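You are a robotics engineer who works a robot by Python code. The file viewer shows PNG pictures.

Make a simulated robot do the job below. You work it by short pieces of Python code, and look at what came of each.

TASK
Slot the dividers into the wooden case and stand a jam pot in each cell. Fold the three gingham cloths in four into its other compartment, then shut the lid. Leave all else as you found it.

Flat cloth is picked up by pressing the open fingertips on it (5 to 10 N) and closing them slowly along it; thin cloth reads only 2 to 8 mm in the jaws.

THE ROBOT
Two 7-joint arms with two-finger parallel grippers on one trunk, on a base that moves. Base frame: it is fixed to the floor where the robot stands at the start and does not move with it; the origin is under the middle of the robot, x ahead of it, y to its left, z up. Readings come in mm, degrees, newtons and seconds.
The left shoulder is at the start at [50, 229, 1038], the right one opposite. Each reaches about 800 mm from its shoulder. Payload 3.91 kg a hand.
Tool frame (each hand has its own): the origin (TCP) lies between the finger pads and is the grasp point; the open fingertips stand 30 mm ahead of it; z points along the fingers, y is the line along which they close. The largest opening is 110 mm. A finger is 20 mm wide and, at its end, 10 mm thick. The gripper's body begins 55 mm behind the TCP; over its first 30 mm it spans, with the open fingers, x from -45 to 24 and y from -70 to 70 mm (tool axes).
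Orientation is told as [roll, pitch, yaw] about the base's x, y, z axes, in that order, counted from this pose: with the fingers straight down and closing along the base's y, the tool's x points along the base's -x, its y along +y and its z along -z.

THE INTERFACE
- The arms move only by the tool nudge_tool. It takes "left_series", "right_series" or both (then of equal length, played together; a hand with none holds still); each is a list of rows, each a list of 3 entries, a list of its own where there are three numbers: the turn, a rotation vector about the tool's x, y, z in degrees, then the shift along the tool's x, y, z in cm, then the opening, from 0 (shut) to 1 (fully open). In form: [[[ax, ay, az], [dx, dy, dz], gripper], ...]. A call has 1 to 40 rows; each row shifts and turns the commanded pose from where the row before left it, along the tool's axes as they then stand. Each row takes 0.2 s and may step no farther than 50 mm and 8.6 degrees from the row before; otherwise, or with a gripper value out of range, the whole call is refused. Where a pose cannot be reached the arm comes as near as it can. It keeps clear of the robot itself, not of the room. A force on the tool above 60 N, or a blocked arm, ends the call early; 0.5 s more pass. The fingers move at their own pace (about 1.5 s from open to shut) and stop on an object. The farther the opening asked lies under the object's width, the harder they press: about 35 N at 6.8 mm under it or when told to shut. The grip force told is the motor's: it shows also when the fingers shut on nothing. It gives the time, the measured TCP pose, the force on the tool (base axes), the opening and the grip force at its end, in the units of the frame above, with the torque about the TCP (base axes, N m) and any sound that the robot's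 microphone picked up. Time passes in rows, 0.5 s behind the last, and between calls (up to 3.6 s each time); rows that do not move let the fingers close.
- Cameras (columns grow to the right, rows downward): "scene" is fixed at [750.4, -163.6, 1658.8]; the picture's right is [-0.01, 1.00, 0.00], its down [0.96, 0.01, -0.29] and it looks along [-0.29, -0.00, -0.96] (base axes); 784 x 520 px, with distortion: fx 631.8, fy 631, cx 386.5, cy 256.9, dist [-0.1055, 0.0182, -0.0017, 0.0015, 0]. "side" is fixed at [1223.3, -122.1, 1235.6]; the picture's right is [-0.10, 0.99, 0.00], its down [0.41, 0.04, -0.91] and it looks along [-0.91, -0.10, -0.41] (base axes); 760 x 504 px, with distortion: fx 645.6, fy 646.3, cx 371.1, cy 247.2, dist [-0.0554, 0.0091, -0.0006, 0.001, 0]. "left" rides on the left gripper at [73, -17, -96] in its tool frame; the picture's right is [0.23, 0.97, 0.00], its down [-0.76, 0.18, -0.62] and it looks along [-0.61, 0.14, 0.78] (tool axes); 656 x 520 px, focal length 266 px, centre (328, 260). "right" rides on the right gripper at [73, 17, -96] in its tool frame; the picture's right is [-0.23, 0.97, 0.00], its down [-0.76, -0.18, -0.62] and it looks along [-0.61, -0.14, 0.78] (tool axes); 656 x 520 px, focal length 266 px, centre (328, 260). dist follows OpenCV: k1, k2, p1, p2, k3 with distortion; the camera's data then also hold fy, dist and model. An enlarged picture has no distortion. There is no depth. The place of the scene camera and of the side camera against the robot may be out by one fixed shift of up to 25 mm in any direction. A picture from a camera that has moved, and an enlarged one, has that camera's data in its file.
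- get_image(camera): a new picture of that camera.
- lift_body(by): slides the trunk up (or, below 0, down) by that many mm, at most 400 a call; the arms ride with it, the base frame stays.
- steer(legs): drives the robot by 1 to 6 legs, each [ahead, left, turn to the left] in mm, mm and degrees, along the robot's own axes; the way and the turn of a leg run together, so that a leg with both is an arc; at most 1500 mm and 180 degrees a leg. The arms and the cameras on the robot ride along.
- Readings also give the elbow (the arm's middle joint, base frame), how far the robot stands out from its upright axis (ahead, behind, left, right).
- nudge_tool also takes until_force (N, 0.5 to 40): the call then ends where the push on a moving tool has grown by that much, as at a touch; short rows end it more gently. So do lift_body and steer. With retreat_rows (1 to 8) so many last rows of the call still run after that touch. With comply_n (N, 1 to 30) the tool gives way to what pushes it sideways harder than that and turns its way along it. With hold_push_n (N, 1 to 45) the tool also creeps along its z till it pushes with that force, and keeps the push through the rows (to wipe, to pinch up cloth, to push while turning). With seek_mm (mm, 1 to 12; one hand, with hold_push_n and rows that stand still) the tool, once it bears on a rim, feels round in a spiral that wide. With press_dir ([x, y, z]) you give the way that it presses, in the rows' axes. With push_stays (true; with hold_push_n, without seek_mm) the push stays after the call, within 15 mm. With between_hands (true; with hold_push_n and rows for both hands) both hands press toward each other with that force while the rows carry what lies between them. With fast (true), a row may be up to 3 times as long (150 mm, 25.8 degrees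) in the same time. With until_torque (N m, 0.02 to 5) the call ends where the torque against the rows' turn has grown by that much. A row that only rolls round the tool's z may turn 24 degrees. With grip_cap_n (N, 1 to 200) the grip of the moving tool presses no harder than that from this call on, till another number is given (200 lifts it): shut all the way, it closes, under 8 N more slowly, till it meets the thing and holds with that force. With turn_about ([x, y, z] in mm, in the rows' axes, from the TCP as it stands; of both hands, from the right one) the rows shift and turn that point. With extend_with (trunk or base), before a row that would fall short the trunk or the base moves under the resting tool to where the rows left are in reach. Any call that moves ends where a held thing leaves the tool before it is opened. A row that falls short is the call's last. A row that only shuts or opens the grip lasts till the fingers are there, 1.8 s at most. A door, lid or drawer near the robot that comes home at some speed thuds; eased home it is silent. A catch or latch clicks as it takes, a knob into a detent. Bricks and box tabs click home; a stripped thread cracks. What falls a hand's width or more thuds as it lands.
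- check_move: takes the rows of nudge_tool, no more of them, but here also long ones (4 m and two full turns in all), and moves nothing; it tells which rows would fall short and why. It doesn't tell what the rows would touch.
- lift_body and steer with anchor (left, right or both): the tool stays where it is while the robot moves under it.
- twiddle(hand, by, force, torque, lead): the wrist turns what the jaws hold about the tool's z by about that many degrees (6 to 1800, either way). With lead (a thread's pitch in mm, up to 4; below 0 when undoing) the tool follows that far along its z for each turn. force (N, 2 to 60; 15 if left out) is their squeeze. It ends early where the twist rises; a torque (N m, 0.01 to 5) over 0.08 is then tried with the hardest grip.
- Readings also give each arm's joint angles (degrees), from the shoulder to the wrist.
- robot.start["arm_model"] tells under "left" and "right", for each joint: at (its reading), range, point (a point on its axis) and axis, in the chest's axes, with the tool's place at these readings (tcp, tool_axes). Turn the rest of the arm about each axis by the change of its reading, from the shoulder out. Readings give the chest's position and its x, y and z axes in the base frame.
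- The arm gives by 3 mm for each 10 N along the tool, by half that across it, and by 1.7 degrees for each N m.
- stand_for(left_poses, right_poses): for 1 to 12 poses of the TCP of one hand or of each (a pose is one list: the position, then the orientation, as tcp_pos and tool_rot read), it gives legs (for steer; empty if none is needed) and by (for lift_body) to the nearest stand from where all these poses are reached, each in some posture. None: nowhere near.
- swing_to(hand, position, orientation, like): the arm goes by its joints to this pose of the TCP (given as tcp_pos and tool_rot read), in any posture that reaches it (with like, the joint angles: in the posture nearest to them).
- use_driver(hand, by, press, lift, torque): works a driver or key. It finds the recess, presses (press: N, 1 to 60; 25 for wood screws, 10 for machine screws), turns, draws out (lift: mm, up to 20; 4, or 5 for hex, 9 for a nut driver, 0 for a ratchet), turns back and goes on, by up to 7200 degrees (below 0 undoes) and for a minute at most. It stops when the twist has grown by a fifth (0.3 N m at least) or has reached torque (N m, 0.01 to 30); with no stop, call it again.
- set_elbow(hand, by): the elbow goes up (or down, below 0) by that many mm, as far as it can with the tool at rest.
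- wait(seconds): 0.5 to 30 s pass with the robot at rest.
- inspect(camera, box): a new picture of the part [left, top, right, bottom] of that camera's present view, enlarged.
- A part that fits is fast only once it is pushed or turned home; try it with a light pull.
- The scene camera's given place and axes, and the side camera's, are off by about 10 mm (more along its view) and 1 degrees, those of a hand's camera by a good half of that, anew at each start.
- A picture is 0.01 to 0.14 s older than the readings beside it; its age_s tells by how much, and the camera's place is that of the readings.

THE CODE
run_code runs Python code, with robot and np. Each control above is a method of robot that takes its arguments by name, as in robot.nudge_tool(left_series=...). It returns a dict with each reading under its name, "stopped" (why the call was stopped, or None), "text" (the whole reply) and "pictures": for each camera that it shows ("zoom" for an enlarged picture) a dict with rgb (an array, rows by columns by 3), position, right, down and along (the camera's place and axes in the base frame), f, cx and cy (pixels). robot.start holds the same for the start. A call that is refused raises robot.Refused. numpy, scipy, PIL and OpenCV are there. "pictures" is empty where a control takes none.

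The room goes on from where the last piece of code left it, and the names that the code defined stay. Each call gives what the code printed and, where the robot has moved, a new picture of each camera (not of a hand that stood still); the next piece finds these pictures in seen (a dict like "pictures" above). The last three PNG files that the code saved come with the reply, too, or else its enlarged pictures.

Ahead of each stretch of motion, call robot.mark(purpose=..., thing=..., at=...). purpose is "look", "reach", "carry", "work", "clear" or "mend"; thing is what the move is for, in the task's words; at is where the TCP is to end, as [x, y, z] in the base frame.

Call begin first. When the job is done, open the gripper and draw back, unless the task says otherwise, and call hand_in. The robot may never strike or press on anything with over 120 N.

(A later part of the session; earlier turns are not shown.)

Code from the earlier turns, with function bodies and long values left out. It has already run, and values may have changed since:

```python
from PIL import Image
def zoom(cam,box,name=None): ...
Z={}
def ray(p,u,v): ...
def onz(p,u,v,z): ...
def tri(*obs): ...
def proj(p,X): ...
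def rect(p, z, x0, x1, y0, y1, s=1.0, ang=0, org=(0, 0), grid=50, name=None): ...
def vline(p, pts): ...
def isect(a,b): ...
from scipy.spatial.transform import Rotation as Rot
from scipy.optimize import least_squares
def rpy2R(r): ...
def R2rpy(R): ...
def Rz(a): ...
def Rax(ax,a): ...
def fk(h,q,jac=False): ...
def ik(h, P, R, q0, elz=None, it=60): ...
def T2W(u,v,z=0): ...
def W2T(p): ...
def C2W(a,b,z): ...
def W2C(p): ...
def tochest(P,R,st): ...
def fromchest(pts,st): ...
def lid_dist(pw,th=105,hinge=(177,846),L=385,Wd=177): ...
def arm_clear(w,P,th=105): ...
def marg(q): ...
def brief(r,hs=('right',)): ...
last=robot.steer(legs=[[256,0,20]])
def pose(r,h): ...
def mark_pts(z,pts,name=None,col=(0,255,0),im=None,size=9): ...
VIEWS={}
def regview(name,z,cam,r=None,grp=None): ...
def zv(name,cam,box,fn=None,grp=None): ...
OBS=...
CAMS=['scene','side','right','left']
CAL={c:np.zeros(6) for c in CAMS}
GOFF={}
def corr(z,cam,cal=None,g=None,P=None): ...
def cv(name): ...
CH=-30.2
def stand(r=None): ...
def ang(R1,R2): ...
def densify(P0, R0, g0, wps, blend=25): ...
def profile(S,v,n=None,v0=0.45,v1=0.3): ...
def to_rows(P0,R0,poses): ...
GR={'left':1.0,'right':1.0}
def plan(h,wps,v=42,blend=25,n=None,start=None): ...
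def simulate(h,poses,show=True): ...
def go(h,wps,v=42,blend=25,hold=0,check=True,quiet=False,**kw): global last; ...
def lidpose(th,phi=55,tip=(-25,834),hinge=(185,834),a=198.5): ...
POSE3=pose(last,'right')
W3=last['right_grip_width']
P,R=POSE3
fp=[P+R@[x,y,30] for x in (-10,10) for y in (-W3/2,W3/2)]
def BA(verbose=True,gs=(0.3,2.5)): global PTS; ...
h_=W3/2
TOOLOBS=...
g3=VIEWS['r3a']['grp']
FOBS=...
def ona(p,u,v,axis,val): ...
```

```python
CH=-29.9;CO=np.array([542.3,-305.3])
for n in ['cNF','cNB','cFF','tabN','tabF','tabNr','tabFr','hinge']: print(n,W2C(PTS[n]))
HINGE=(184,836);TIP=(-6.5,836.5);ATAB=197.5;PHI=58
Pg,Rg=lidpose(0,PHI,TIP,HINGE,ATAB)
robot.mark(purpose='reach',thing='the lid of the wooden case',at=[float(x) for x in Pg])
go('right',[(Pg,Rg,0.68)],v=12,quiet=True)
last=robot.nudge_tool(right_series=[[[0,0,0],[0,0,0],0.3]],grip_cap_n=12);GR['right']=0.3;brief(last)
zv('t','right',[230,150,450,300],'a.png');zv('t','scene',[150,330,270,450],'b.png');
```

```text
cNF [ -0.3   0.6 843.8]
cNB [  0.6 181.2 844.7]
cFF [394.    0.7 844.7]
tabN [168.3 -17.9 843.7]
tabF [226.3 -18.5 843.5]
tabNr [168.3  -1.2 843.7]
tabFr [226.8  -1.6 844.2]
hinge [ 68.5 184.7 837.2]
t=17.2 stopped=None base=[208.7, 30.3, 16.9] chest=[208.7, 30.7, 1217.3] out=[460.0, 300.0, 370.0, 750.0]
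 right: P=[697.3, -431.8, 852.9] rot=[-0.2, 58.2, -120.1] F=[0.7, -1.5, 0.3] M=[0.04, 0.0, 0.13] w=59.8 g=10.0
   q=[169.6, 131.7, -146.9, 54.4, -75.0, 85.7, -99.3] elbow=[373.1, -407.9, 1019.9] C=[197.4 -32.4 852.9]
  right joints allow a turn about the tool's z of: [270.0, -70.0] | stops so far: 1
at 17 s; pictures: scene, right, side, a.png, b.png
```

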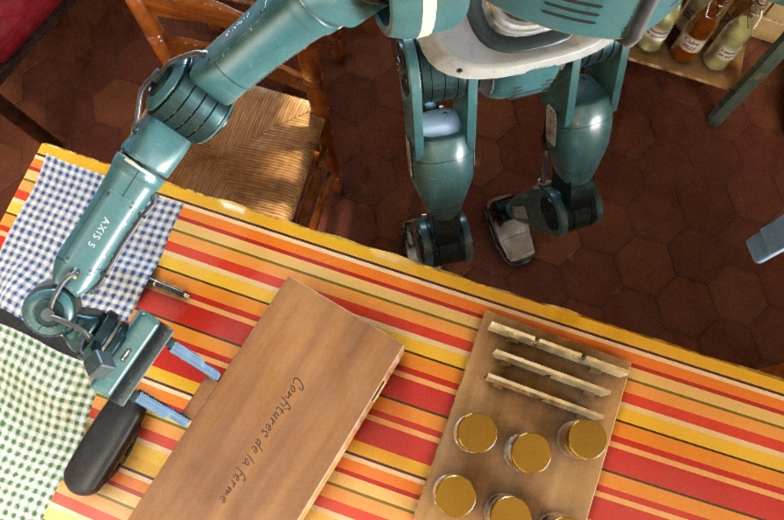

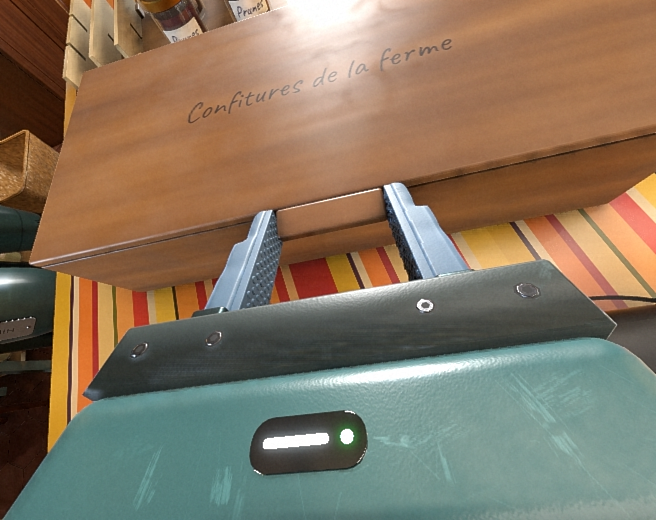

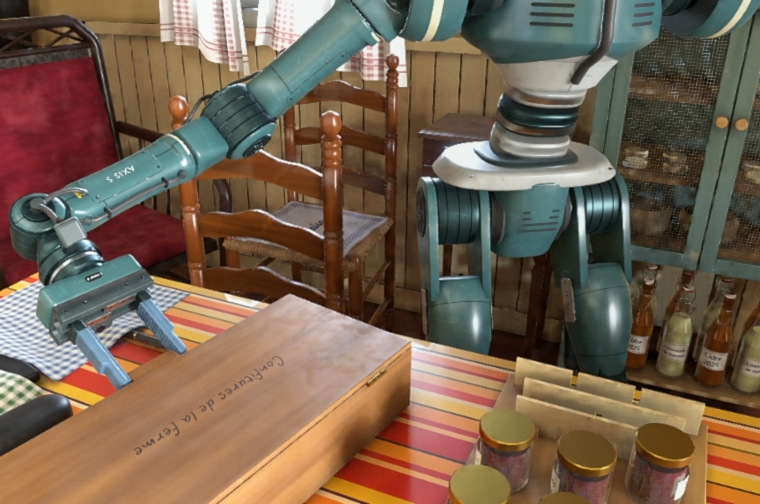

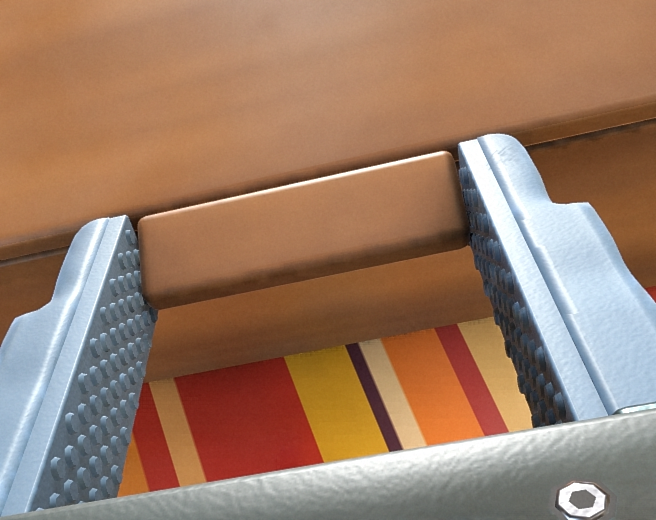

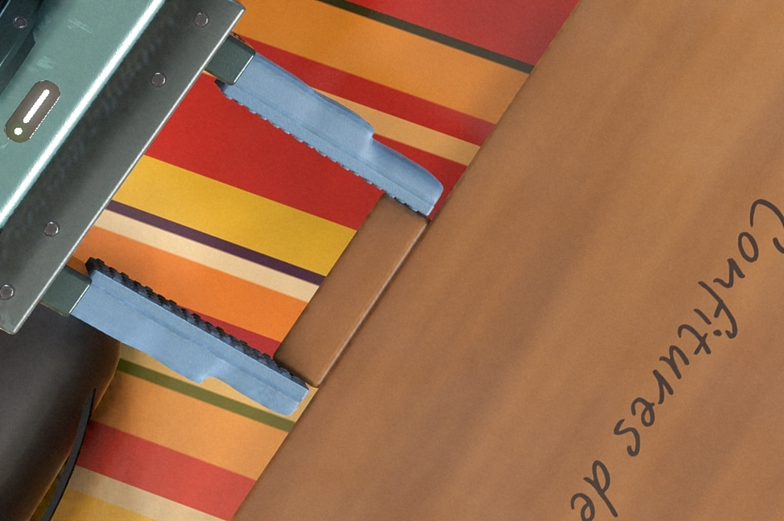

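```python
A_=Rz(CH)[:,0]
LP0=pose(last,'right')
def lid_arc(th,base=None,hinge=None,th0=0):
    P0,R0=base or LP0;H=C2W(ATAB,*(hinge or HINGE));Rl=Rax(A_,-(th-th0));return H+Rl@(P0-H),Rl@R0
ths=np.r_[1.5,4,np.arange(9,112,6)]
poses=[(*lid_arc(t),0.3) for t in ths]
o=simulate('right',poses)
for t,x in zip(ths,o): print(t,x[0],round(x[1],1),round(x[2],1),W2C(x[3][3]))
print(robot.check_move(right_series=to_rows(*LP0,poses))['text'])
```

```text
sim end q [  94.5   11.2 -145.2   26.4  -71.2  110.   -41.3] max err 8.2 4.8 elbow [ 630.8 -131.4 1224.8]
1.5 [ 168.2  131.4 -146.    57.   -76.    85.1  -97. ] 0.0 0.0 [ -97.1 -177.  1021.4]
4.0 [ 166.   130.6 -145.3   61.1  -77.    84.1  -93.6] 0.0 0.0 [ -99.5 -183.9 1026. ]
9.0 [ 162.3  128.5 -144.3   68.1  -79.2   82.4  -86.9] 0.0 0.0 [-101.  -195.8 1037.2]
15.0 [ 159.   125.4 -143.5   75.   -82.1   81.3  -79. ] 0.0 0.0 [ -97.9 -206.5 1052.8]
21.0 [ 156.7  121.8 -143.3   80.6  -85.1   81.3  -71.4] 0.0 0.0 [ -90.2 -213.4 1070.2]
27.0 [ 155.7  117.6 -144.1   85.   -87.8   82.   -64.1] 0.0 0.0 [ -78.6 -216.3 1089.4]
33.0 [ 153.4  111.1 -145.7   88.3  -88.    81.3  -57.1] 0.0 0.0 [ -62.7 -218.4 1119.4]
39.0 [ 143.3  101.1 -143.2   90.5  -84.    77.3  -50.9] 0.0 0.0 [ -42.8 -216.6 1169.4]
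45.0 [ 142.9   94.  -145.3   91.6  -83.9   78.3  -45. ] 0.0 0.0 [ -24.7 -202.5 1199.2]
51.0 [ 139.5   85.8 -145.1   91.5  -82.3   78.7  -39.9] 0.0 0.0 [  -7.1 -181.2 1232.4]
57.0 [ 136.3   77.6 -145.    90.3  -80.2   79.7  -35.7] 0.0 0.0 [   8.4 -152.9 1262.4]
63.0 [ 133.2   69.2 -145.2   88.   -77.6   81.1  -32.6] 0.0 0.0 [  20.8 -118.4 1288.2]
69.0 [ 129.7   61.  -144.8   84.5  -75.1   83.2  -30.3] 0.0 0.0 [  29.7  -79.7 1307. ]
75.0 [ 125.8   53.2 -144.3   79.9  -72.7   86.1  -29. ] 0.0 0.0 [  35.1  -38.4 1318.2]
81.0 [ 121.7   45.7 -143.8   74.2  -70.6   89.6  -28.6] 0.0 0.0 [  37.     4.3 1321.8]
87.0 [ 117.2   38.3 -143.4   67.   -68.9   93.7  -29.1] 0.0 0.0 [  35.4   47.7 1317.5]
93.0 [ 112.1   30.9 -143.4   58.2  -67.7   98.4  -30.8] 0.0 0.0 [  29.8   90.9 1304.6]
99.0 [ 106.    23.3 -143.9   46.9  -67.3  103.6  -34.1] 0.0 0.0 [  19.5  134.  1281.5]
105.0 [  97.6   14.7 -145.2   29.9  -68.   110.   -40.7] 0.0 0.0 [   0.6  178.8 1241.1]
111.0 [  94.5   11.2 -145.2   26.4  -71.2  110.   -41.3] 8.2 4.8 [ -10.   194.8 1224.8]
right hand would fall short: row 20 (row 20: joint 3, 6 at its end (1 is at the shoulder); short by 12.0 mm and 3.0 degrees; no clear posture reaches the last pose from here; it does with the base 100.0 mm ahead and 0.0 to the left; it does with the tool turned by [12.0, -22.0, 17.0] degrees about the base axes; with extend_with the robot looks for a place from which the rows are in reach)
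at 17 s; pictures: scene, side
```

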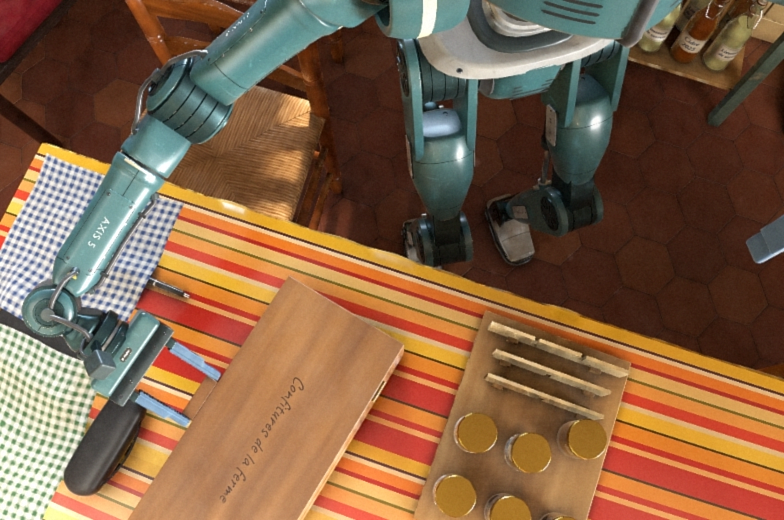

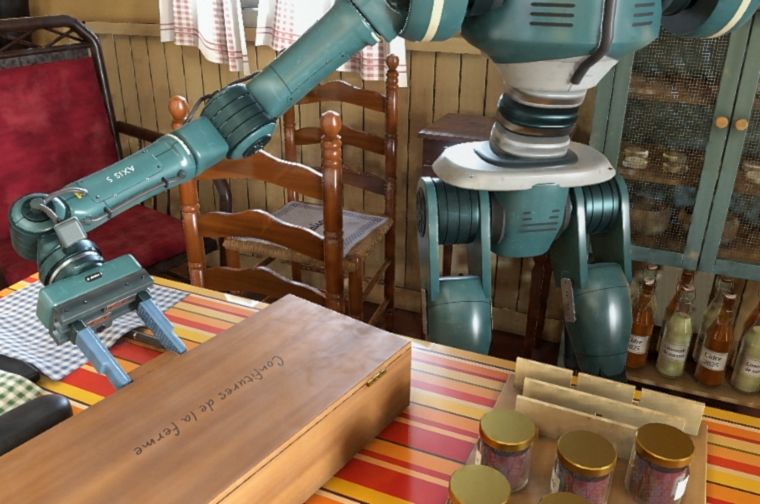

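```python
robot.mark(purpose='work',thing='the lid of the wooden case',at=[float(x) for x in lid_arc(100)[0]])
ths=[1,3,6,10,15,20,25,30,35,40,44,47]
poses=[(*lid_arc(t),0.3) for t in ths]
last=robot.nudge_tool(right_series=to_rows(*LP0,poses));brief(last);print(W2C(poses[-1][0]),R2rpy(poses[-1][1]))
zv('t','right',[230,150,450,300],'a.png');
```

```text
t=20.1 stopped=None base=[208.7, 30.4, 16.9] chest=[208.7, 30.8, 1217.5] out=[470.0, 300.0, 370.0, 600.0]
 right: P=[738.1, -362.2, 1005.8] rot=[0.0, 11.1, -120.3] F=[0.2, -1.6, -0.7] M=[0.12, 0.02, -0.01] w=59.8 g=10.2
   q=[132.7, 90.9, -136.7, 91.6, -83.1, 77.9, -43.0] elbow=[428.2, -466.1, 1212.9] C=[ 198.1   48.3 1005.8]
  right joints allow a turn about the tool's z of: [210.0, -120.0] | stops so far: 1
[ 197.4   48.8 1005.8] [  -0.1   11.2 -120. ]
at 20 s; pictures: scene, right, side, a.png
```

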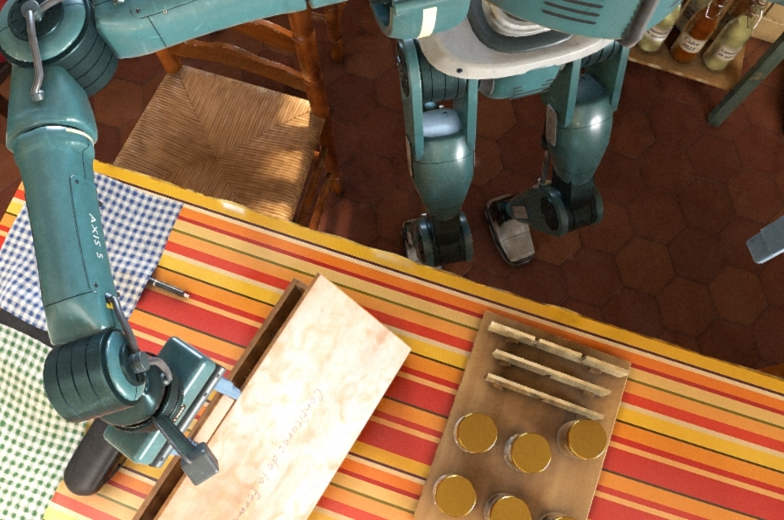

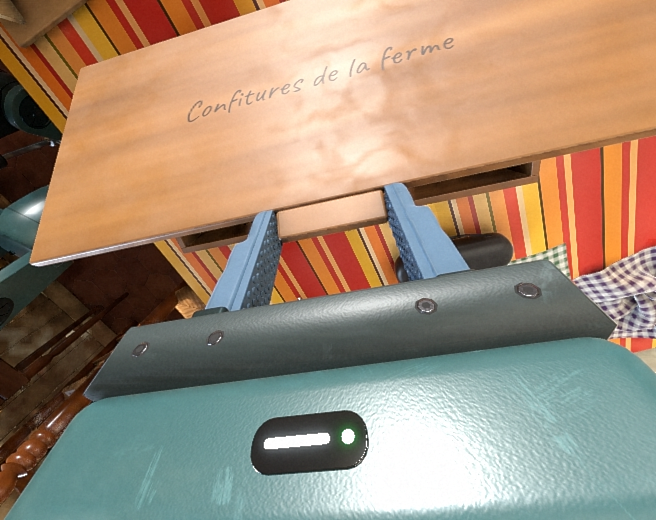

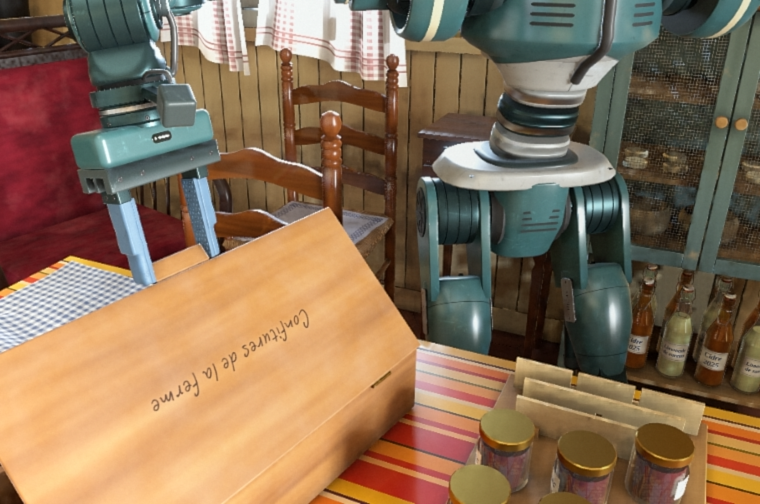

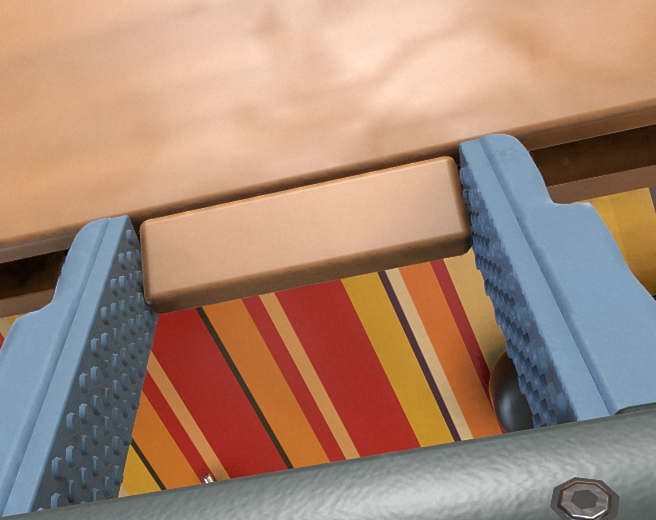

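```python
zv('s4','scene',[260,260,440,440],'a.png');zv('d4','side',[100,270,480,504],'b.png');
```

```text
at 20 s; pictures: a.png, b.png
```

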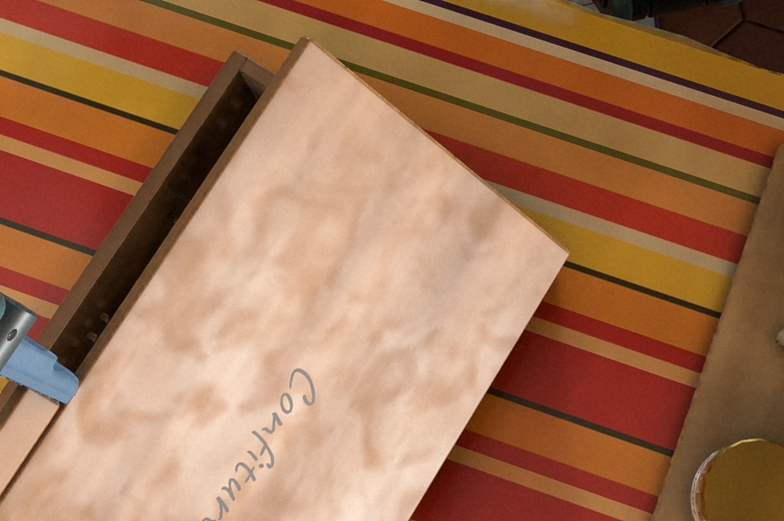

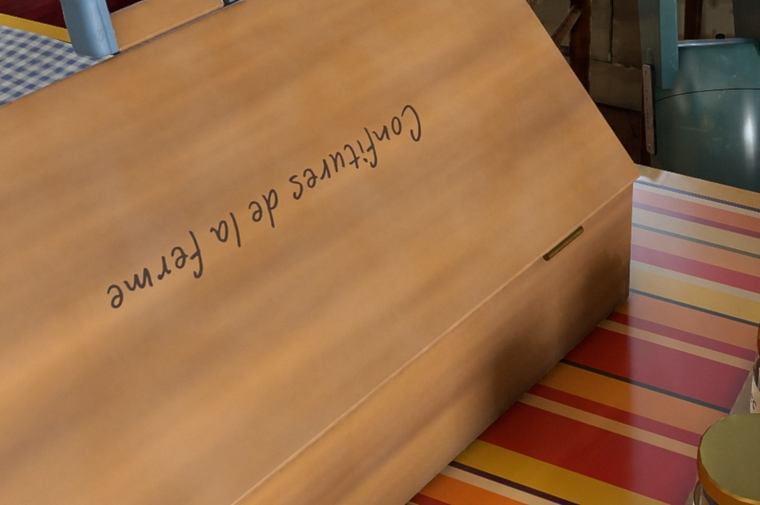

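```python
HINGE=(188.5,839.5)
LP1=pose(last,'right')
ths=[49,53,58,63,68,73,78,83,87,90]
poses=[(*lid_arc(t,LP1,HINGE,47),0.3) for t in ths]
rows=to_rows(*LP1,poses);print(robot.check_move(right_series=rows)['text'])
last=robot.nudge_tool(right_series=rows);brief(last);print(W2C(poses[-1][0]),R2rpy(poses[-1][1]))
zv('t','right',[230,150,450,300],'a.png');zv('d5','side',[100,270,480,504],'b.png');
```

```text
every row is in reach
t=22.6 stopped=None base=[208.7, 30.3, 16.9] chest=[209.2, 30.7, 1217.8] out=[630.0, 300.0, 370.0, 490.0]
 right: P=[813.3, -230.6, 1056.1] rot=[-0.2, -32.1, -120.0] F=[0.0, -0.5, -4.6] M=[0.27, 0.01, -0.08] w=59.8 g=10.3
   q=[107.5, 40.3, -124.8, 62.7, -81.6, 104.9, -27.8] elbow=[606.1, -285.2, 1281.0] C=[ 197.7  199.8 1056.1]
  right joints allow a turn about the tool's z of: [200.0, -140.0] | stops so far: 1
[ 198.1  199.4 1056.8] [   0.3  -31.9 -120.4]
at 23 s; pictures: scene, right, side, a.png, b.png
```

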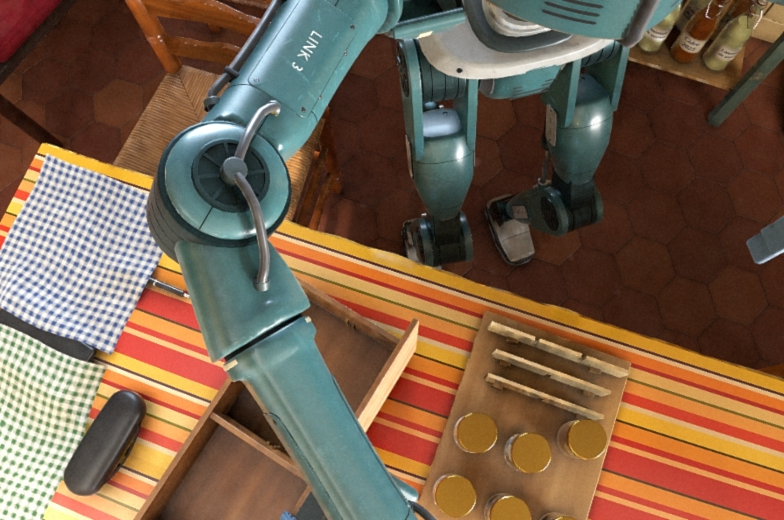

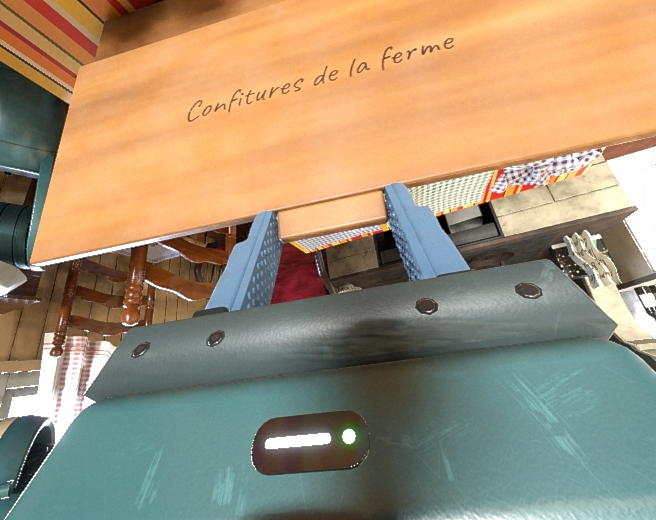

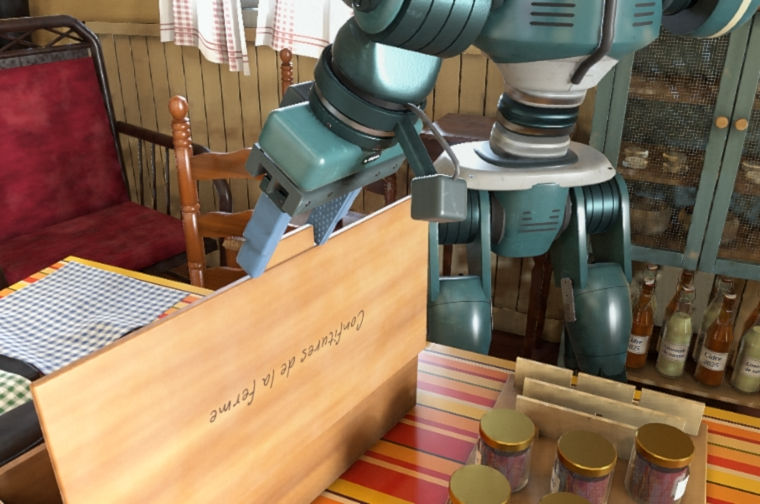

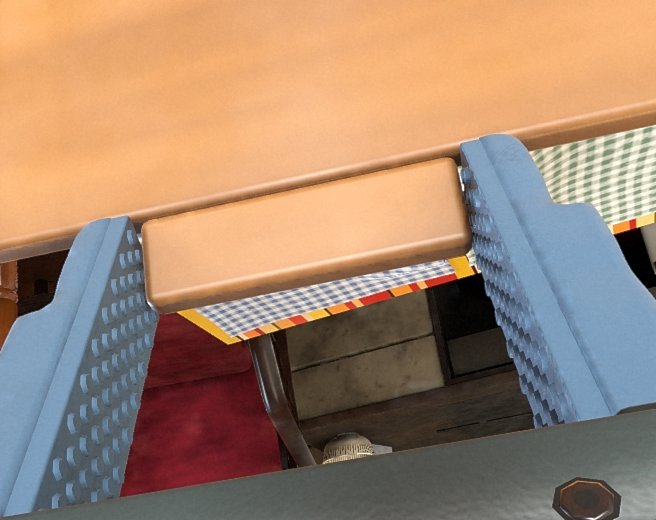

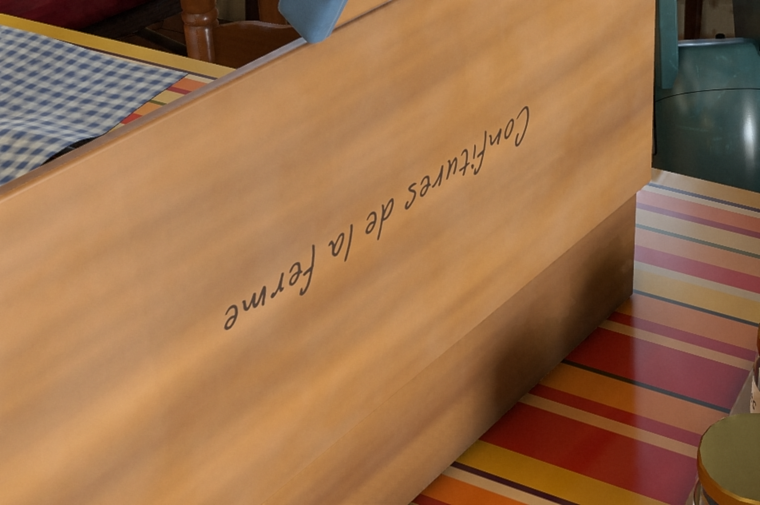

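```python
LP2=pose(last,'right');HINGE=(190.5,839.5)
poses=[]
for t,dz in [(92,-1.5),(94.5,-3),(97,-3.5),(99,-3.5),(100,-3.5)]:
    p,r=lid_arc(t,LP2,HINGE,90);poses.append((p+[0,0,dz],r,0.3))
rows=to_rows(*LP2,poses)
last=robot.nudge_tool(right_series=rows,until_force=6);brief(last);print(W2C(poses[-1][0]),R2rpy(poses[-1][1]))
zv('t','right',[230,150,450,300],'a.png');zv('d5','side',[100,270,480,504],'b.png');
```

```text
t=24.2 stopped=stopped in row 3 (right hand): the force on the tool changed by as much as was asked; the commanded pose now lies on the row's line, as far along as the tool got base=[208.6, 30.3, 16.9] chest=[208.7, 30.6, 1217.8] out=[650.0, 300.0, 370.0, 460.0]
 right: P=[823.0, -213.5, 1053.8] rot=[0.3, -36.7, -120.0] F=[1.2, -0.6, 0.2] M=[-0.01, 0.14, -0.02] w=59.8 g=10.6
   q=[104.4, 33.7, -125.4, 55.1, -81.9, 107.7, -29.5] elbow=[619.0, -250.0, 1272.7] C=[ 197.6  219.5 1053.8]
  right joints allow a turn about the tool's z of: [200.0, -140.0] | stops so far: 1 | stopped in row 3 (right hand): the force on the tool changed by as much as was asked; the commanded pose now lies on the row's line, as far along as the tool got
[ 197.7  237.3 1047.7] [  -0.2  -42.1 -120. ]
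at 24 s; pictures: scene, right, side, a.png, b.png
```

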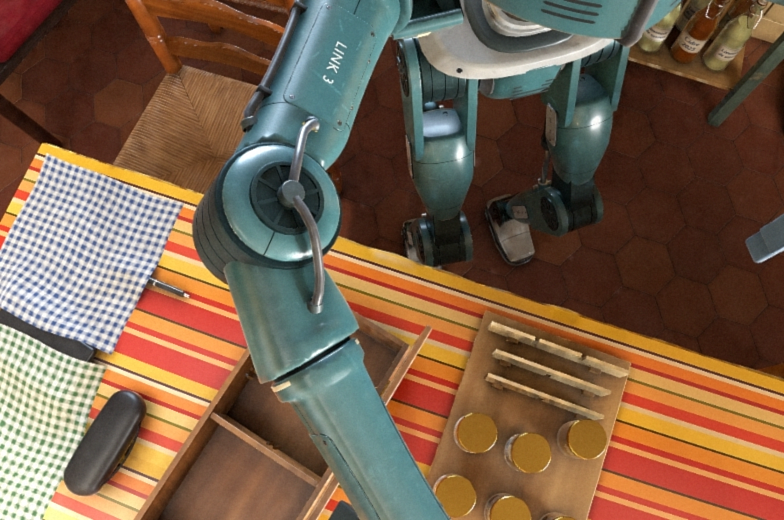

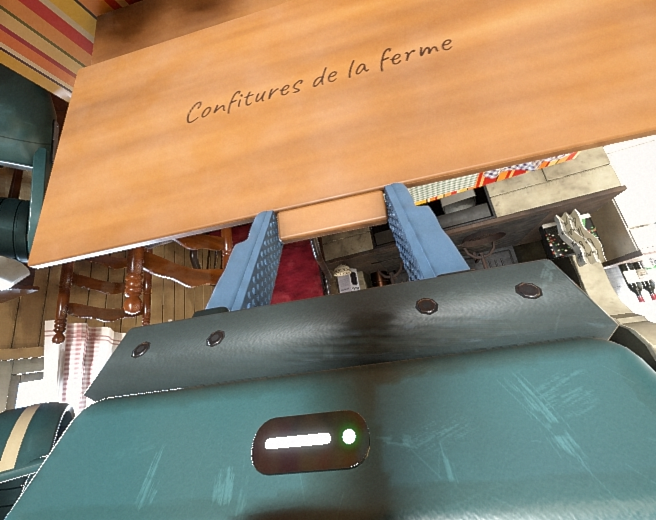

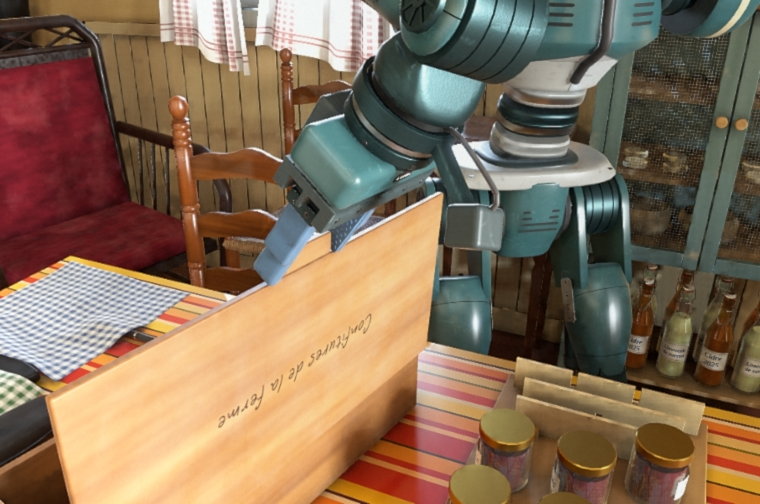

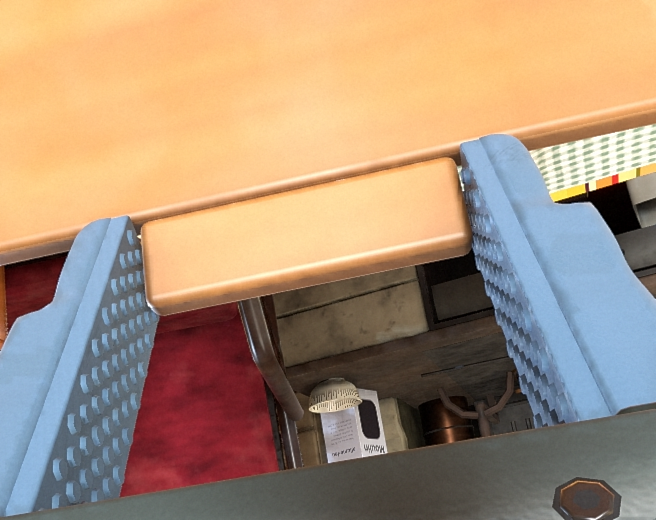

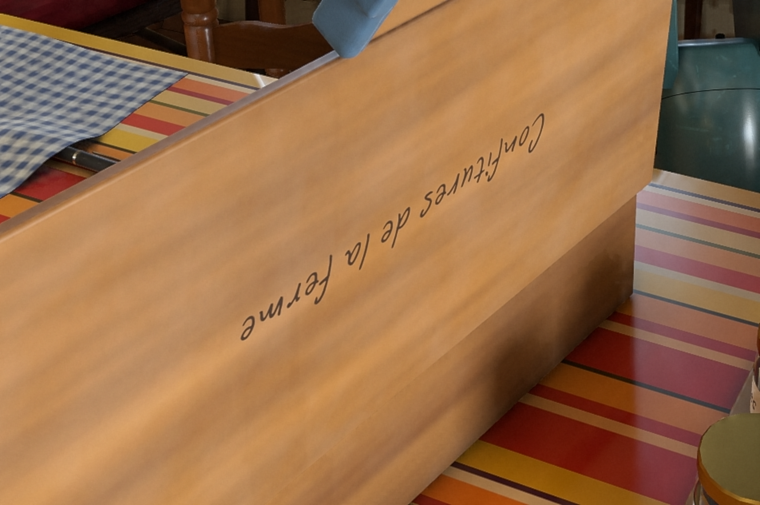

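```python
LP3=pose(last,'right');HINGE=(190.5,839.5)
sref=zoom('scene',[130,400,290,520])
poses=[(*lid_arc(t,LP3,HINGE,95),0.3) for t in (96.5,98.5,100.5,102.5,104)]
rows=to_rows(*LP3,poses);print(robot.check_move(right_series=rows)['text'])
last=robot.nudge_tool(right_series=rows,until_force=4);brief(last);print(W2C(poses[-1][0]),R2rpy(poses[-1][1]))
s2_=zoom('scene',[130,400,290,520]);Image.fromarray(np.hstack([sref['rgb'],s2_['rgb']])).save('a.png');zv('d5','side',[100,270,480,504],'b.png');
```

```text
every row is in reach
t=25.2 stopped=stopped in row 2 (right hand): the force on the tool changed by as much as was asked; the commanded pose now lies on the row's line, as far along as the tool got base=[208.6, 30.3, 16.9] chest=[208.7, 30.8, 1217.8] out=[660.0, 300.0, 370.0, 450.0]
 right: P=[824.6, -210.8, 1053.1] rot=[0.1, -38.0, -120.0] F=[1.5, -0.9, 0.9] M=[0.16, 0.15, -0.11] w=59.8 g=10.0
   q=[103.6, 32.3, -125.6, 53.1, -81.9, 108.6, -30.2] elbow=[621.0, -242.9, 1269.9] C=[ 197.6  222.6 1053.1]
  right joints allow a turn about the tool's z of: [200.0, -140.0] | stops so far: 1 | stopped in row 2 (right hand): the force on the tool changed by as much as was asked; the commanded pose now lies on the row's line, as far along as the tool got
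[ 197.6  252.7 1046.6] [   0.3  -45.7 -120. ]
at 25 s; pictures: scene, side, a.png, b.png
```

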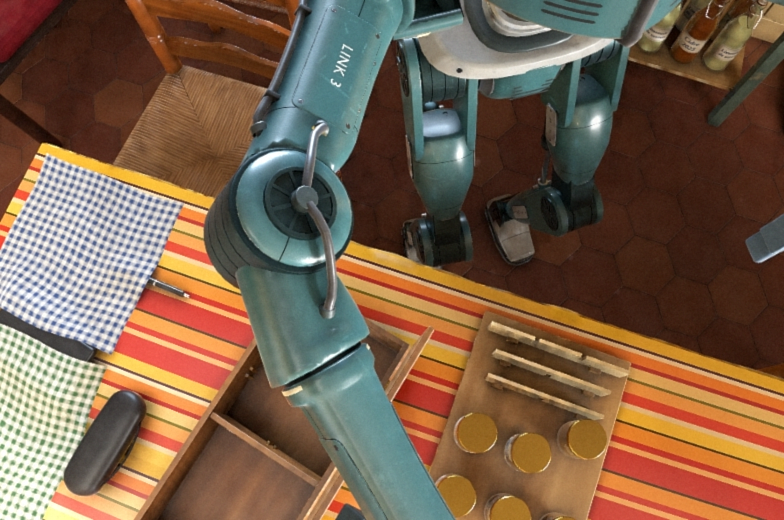

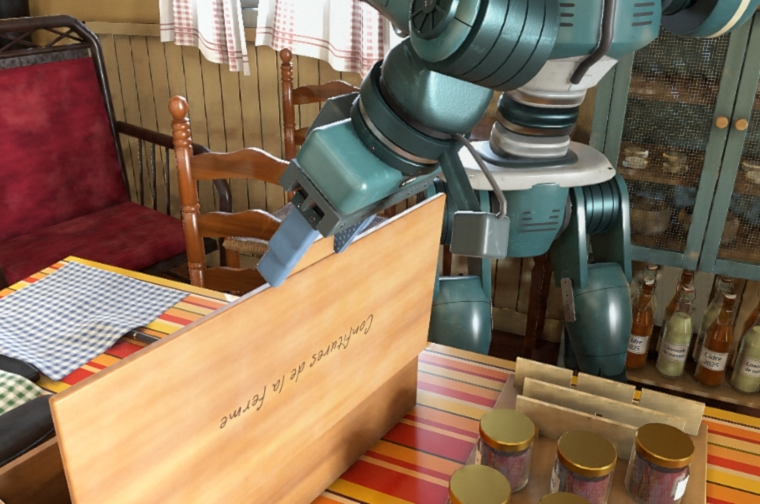

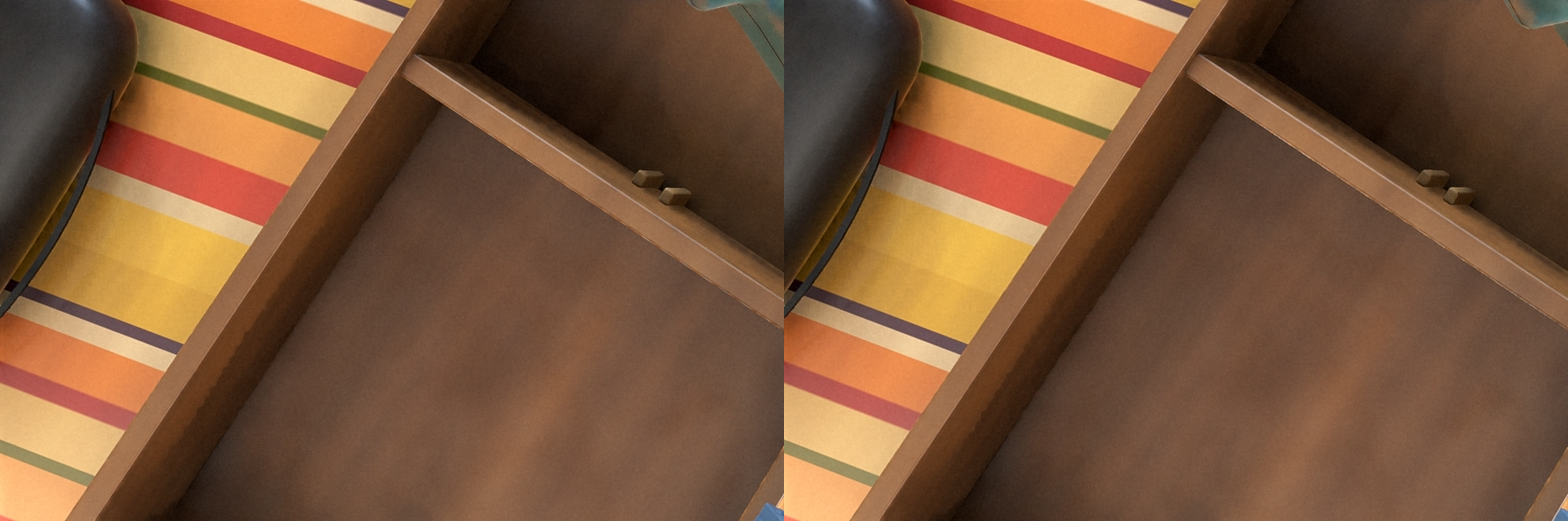

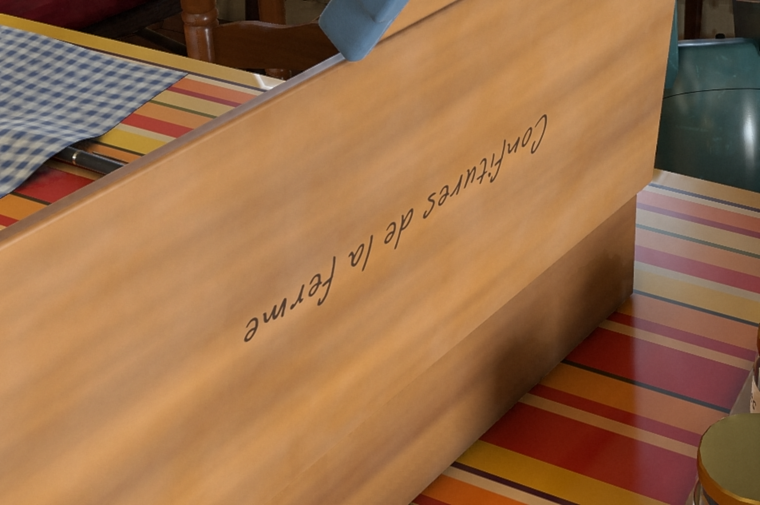

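```python
LP3=pose(last,'right')
poses=[(*lid_arc(t,LP3,HINGE,96),0.3) for t in (97.5,99.5,101.5,103,104)]
rows=to_rows(*LP3,poses)
last=robot.nudge_tool(right_series=rows);brief(last);print(W2C(poses[-1][0]),R2rpy(poses[-1][1]),'F case',Rz(-CH)@last['right_force'])
s2_=zoom('scene',[130,400,290,520]);Image.fromarray(np.hstack([sref['rgb'],s2_['rgb']])).save('a.png');zv('d5','side',[100,270,480,504],'b.png');
```

```text
t=26.7 stopped=None base=[208.7, 30.3, 16.9] chest=[208.7, 30.7, 1217.9] out=[700.0, 300.0, 370.0, 430.0]
 right: P=[838.8, -185.3, 1045.9] rot=[0.1, -46.5, -119.9] F=[2.6, -0.7, 1.9] M=[-0.01, 0.17, -0.04] w=59.8 g=10.1
   q=[96.1, 19.4, -128.0, 33.3, -83.7, 114.2, -38.3] elbow=[633.1, -172.0, 1237.0] C=[ 197.2  251.8 1045.9]
  right joints allow a turn about the tool's z of: [210.0, -130.0] | stops so far: 1
[ 197.6  252.1 1046.5] [   0.1  -46.  -120. ] F case [2.6 0.7 1.9]
at 27 s; pictures: scene, right, side, a.png, b.png
```

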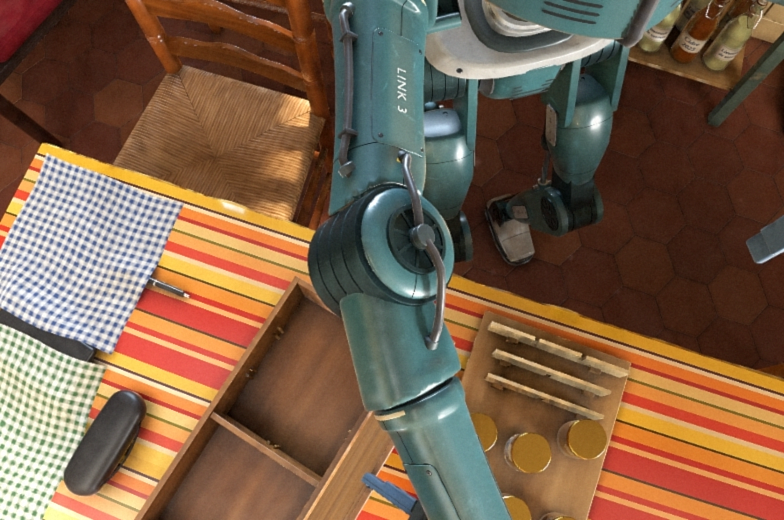

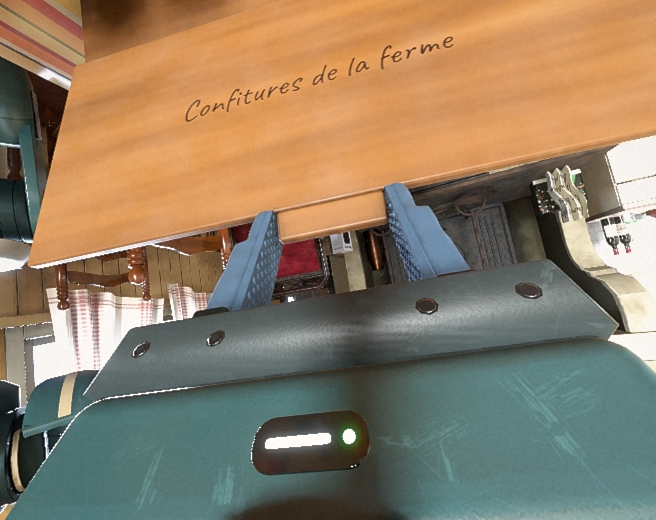

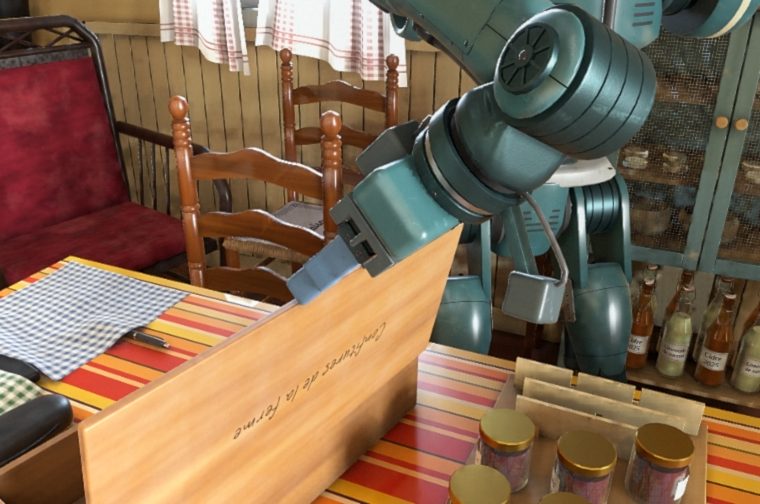

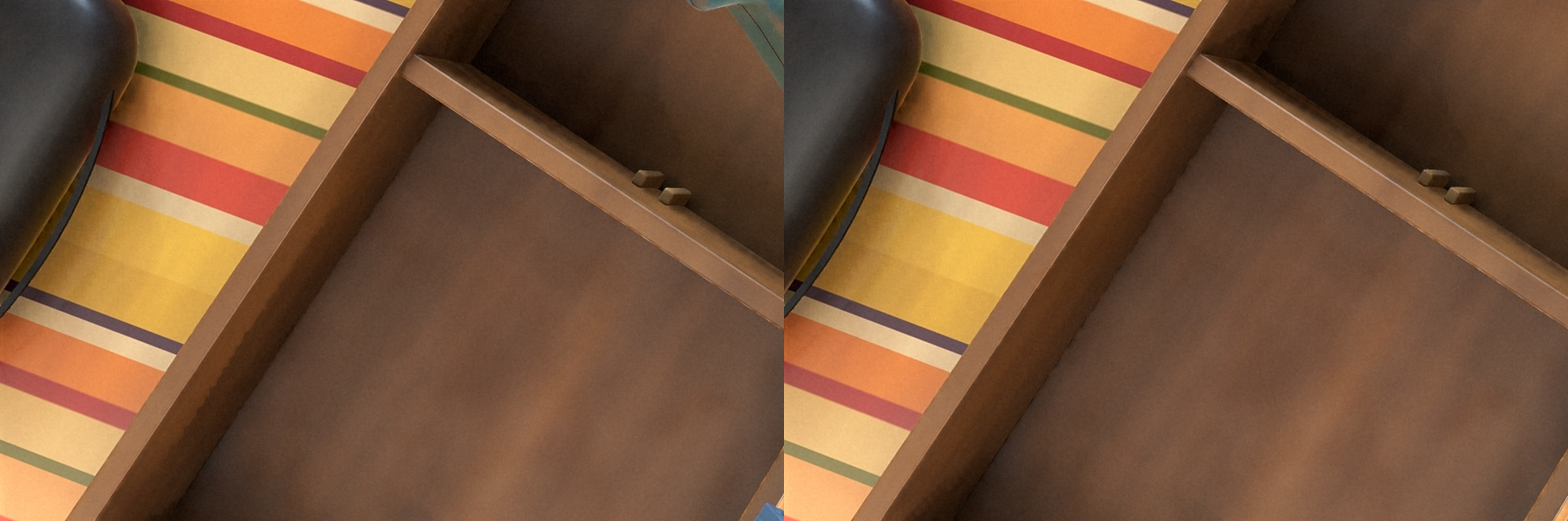

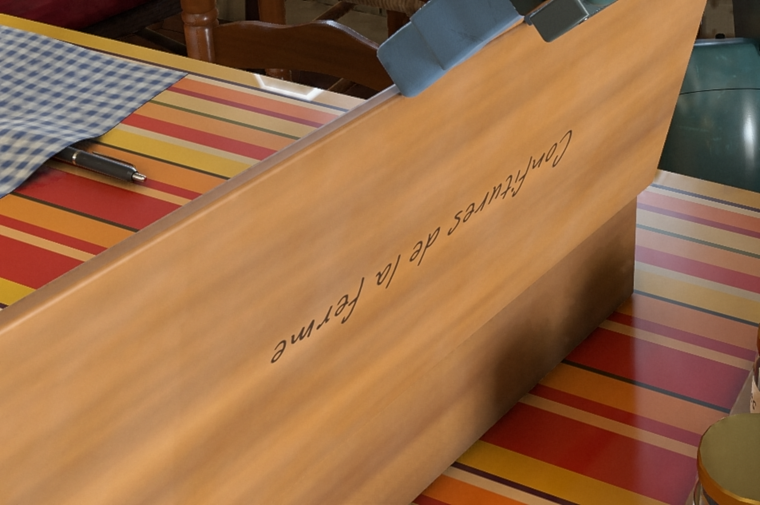

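```python
def lid_arc2(t,base,t0,dtool):
    P0,R0=base;piv=P0+24*R0[:,2];H=C2W(ATAB,*HINGE);p=H+Rax(A_,-(t-t0))@(piv-H);R=Rax(A_,-dtool)@R0
    return p-24*R[:,2],R
LP4=pose(last,'right')
poses=[(*lid_arc2(t,LP4,104.4,-(t-104.4)*0.5),0.3) for t in (105.5,107,108.5,110,111)]
rows=to_rows(*LP4,poses);t=robot.check_move(right_series=rows)['text'];print(t)
if 'every' in t:
    last=robot.nudge_tool(right_series=rows+[[[0,0,0],[0,0,0],0.3]]*2);brief(last);print(W2C(poses[-1][0]),R2rpy(poses[-1][1]),'F case',Rz(-CH)@last['right_force'])
    s2_=zoom('scene',[130,400,290,520]);Image.fromarray(np.hstack([sref['rgb'],s2_['rgb']])).save('a.png');zv('d5','side',[100,270,480,504],'b.png');zv('t','right',[230,150,450,300],'c.png')
```

```text
every row is in reach
t=28.2 stopped=None base=[208.7, 30.3, 16.9] chest=[208.7, 30.3, 1217.6] out=[700.0, 300.0, 370.0, 420.0]
 right: P=[848.9, -167.9, 1041.4] rot=[0.2, -43.6, -119.8] F=[1.2, -2.4, 3.0] M=[0.05, 0.15, 0.04] w=59.8 g=10.1
   q=[93.8, 15.4, -126.8, 25.3, -83.3, 113.0, -41.3] elbow=[632.9, -149.9, 1226.0] C=[ 197.3  271.9 1041.4]
  right joints allow a turn about the tool's z of: [210.0, -130.0] | stops so far: 1
[ 197.2  272.4 1040.6] [   0.1  -43.2 -119.9] F case [ 2.2 -1.5  3. ]
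at 28 s; pictures: scene, right, side, a.png, b.png, c.png
```

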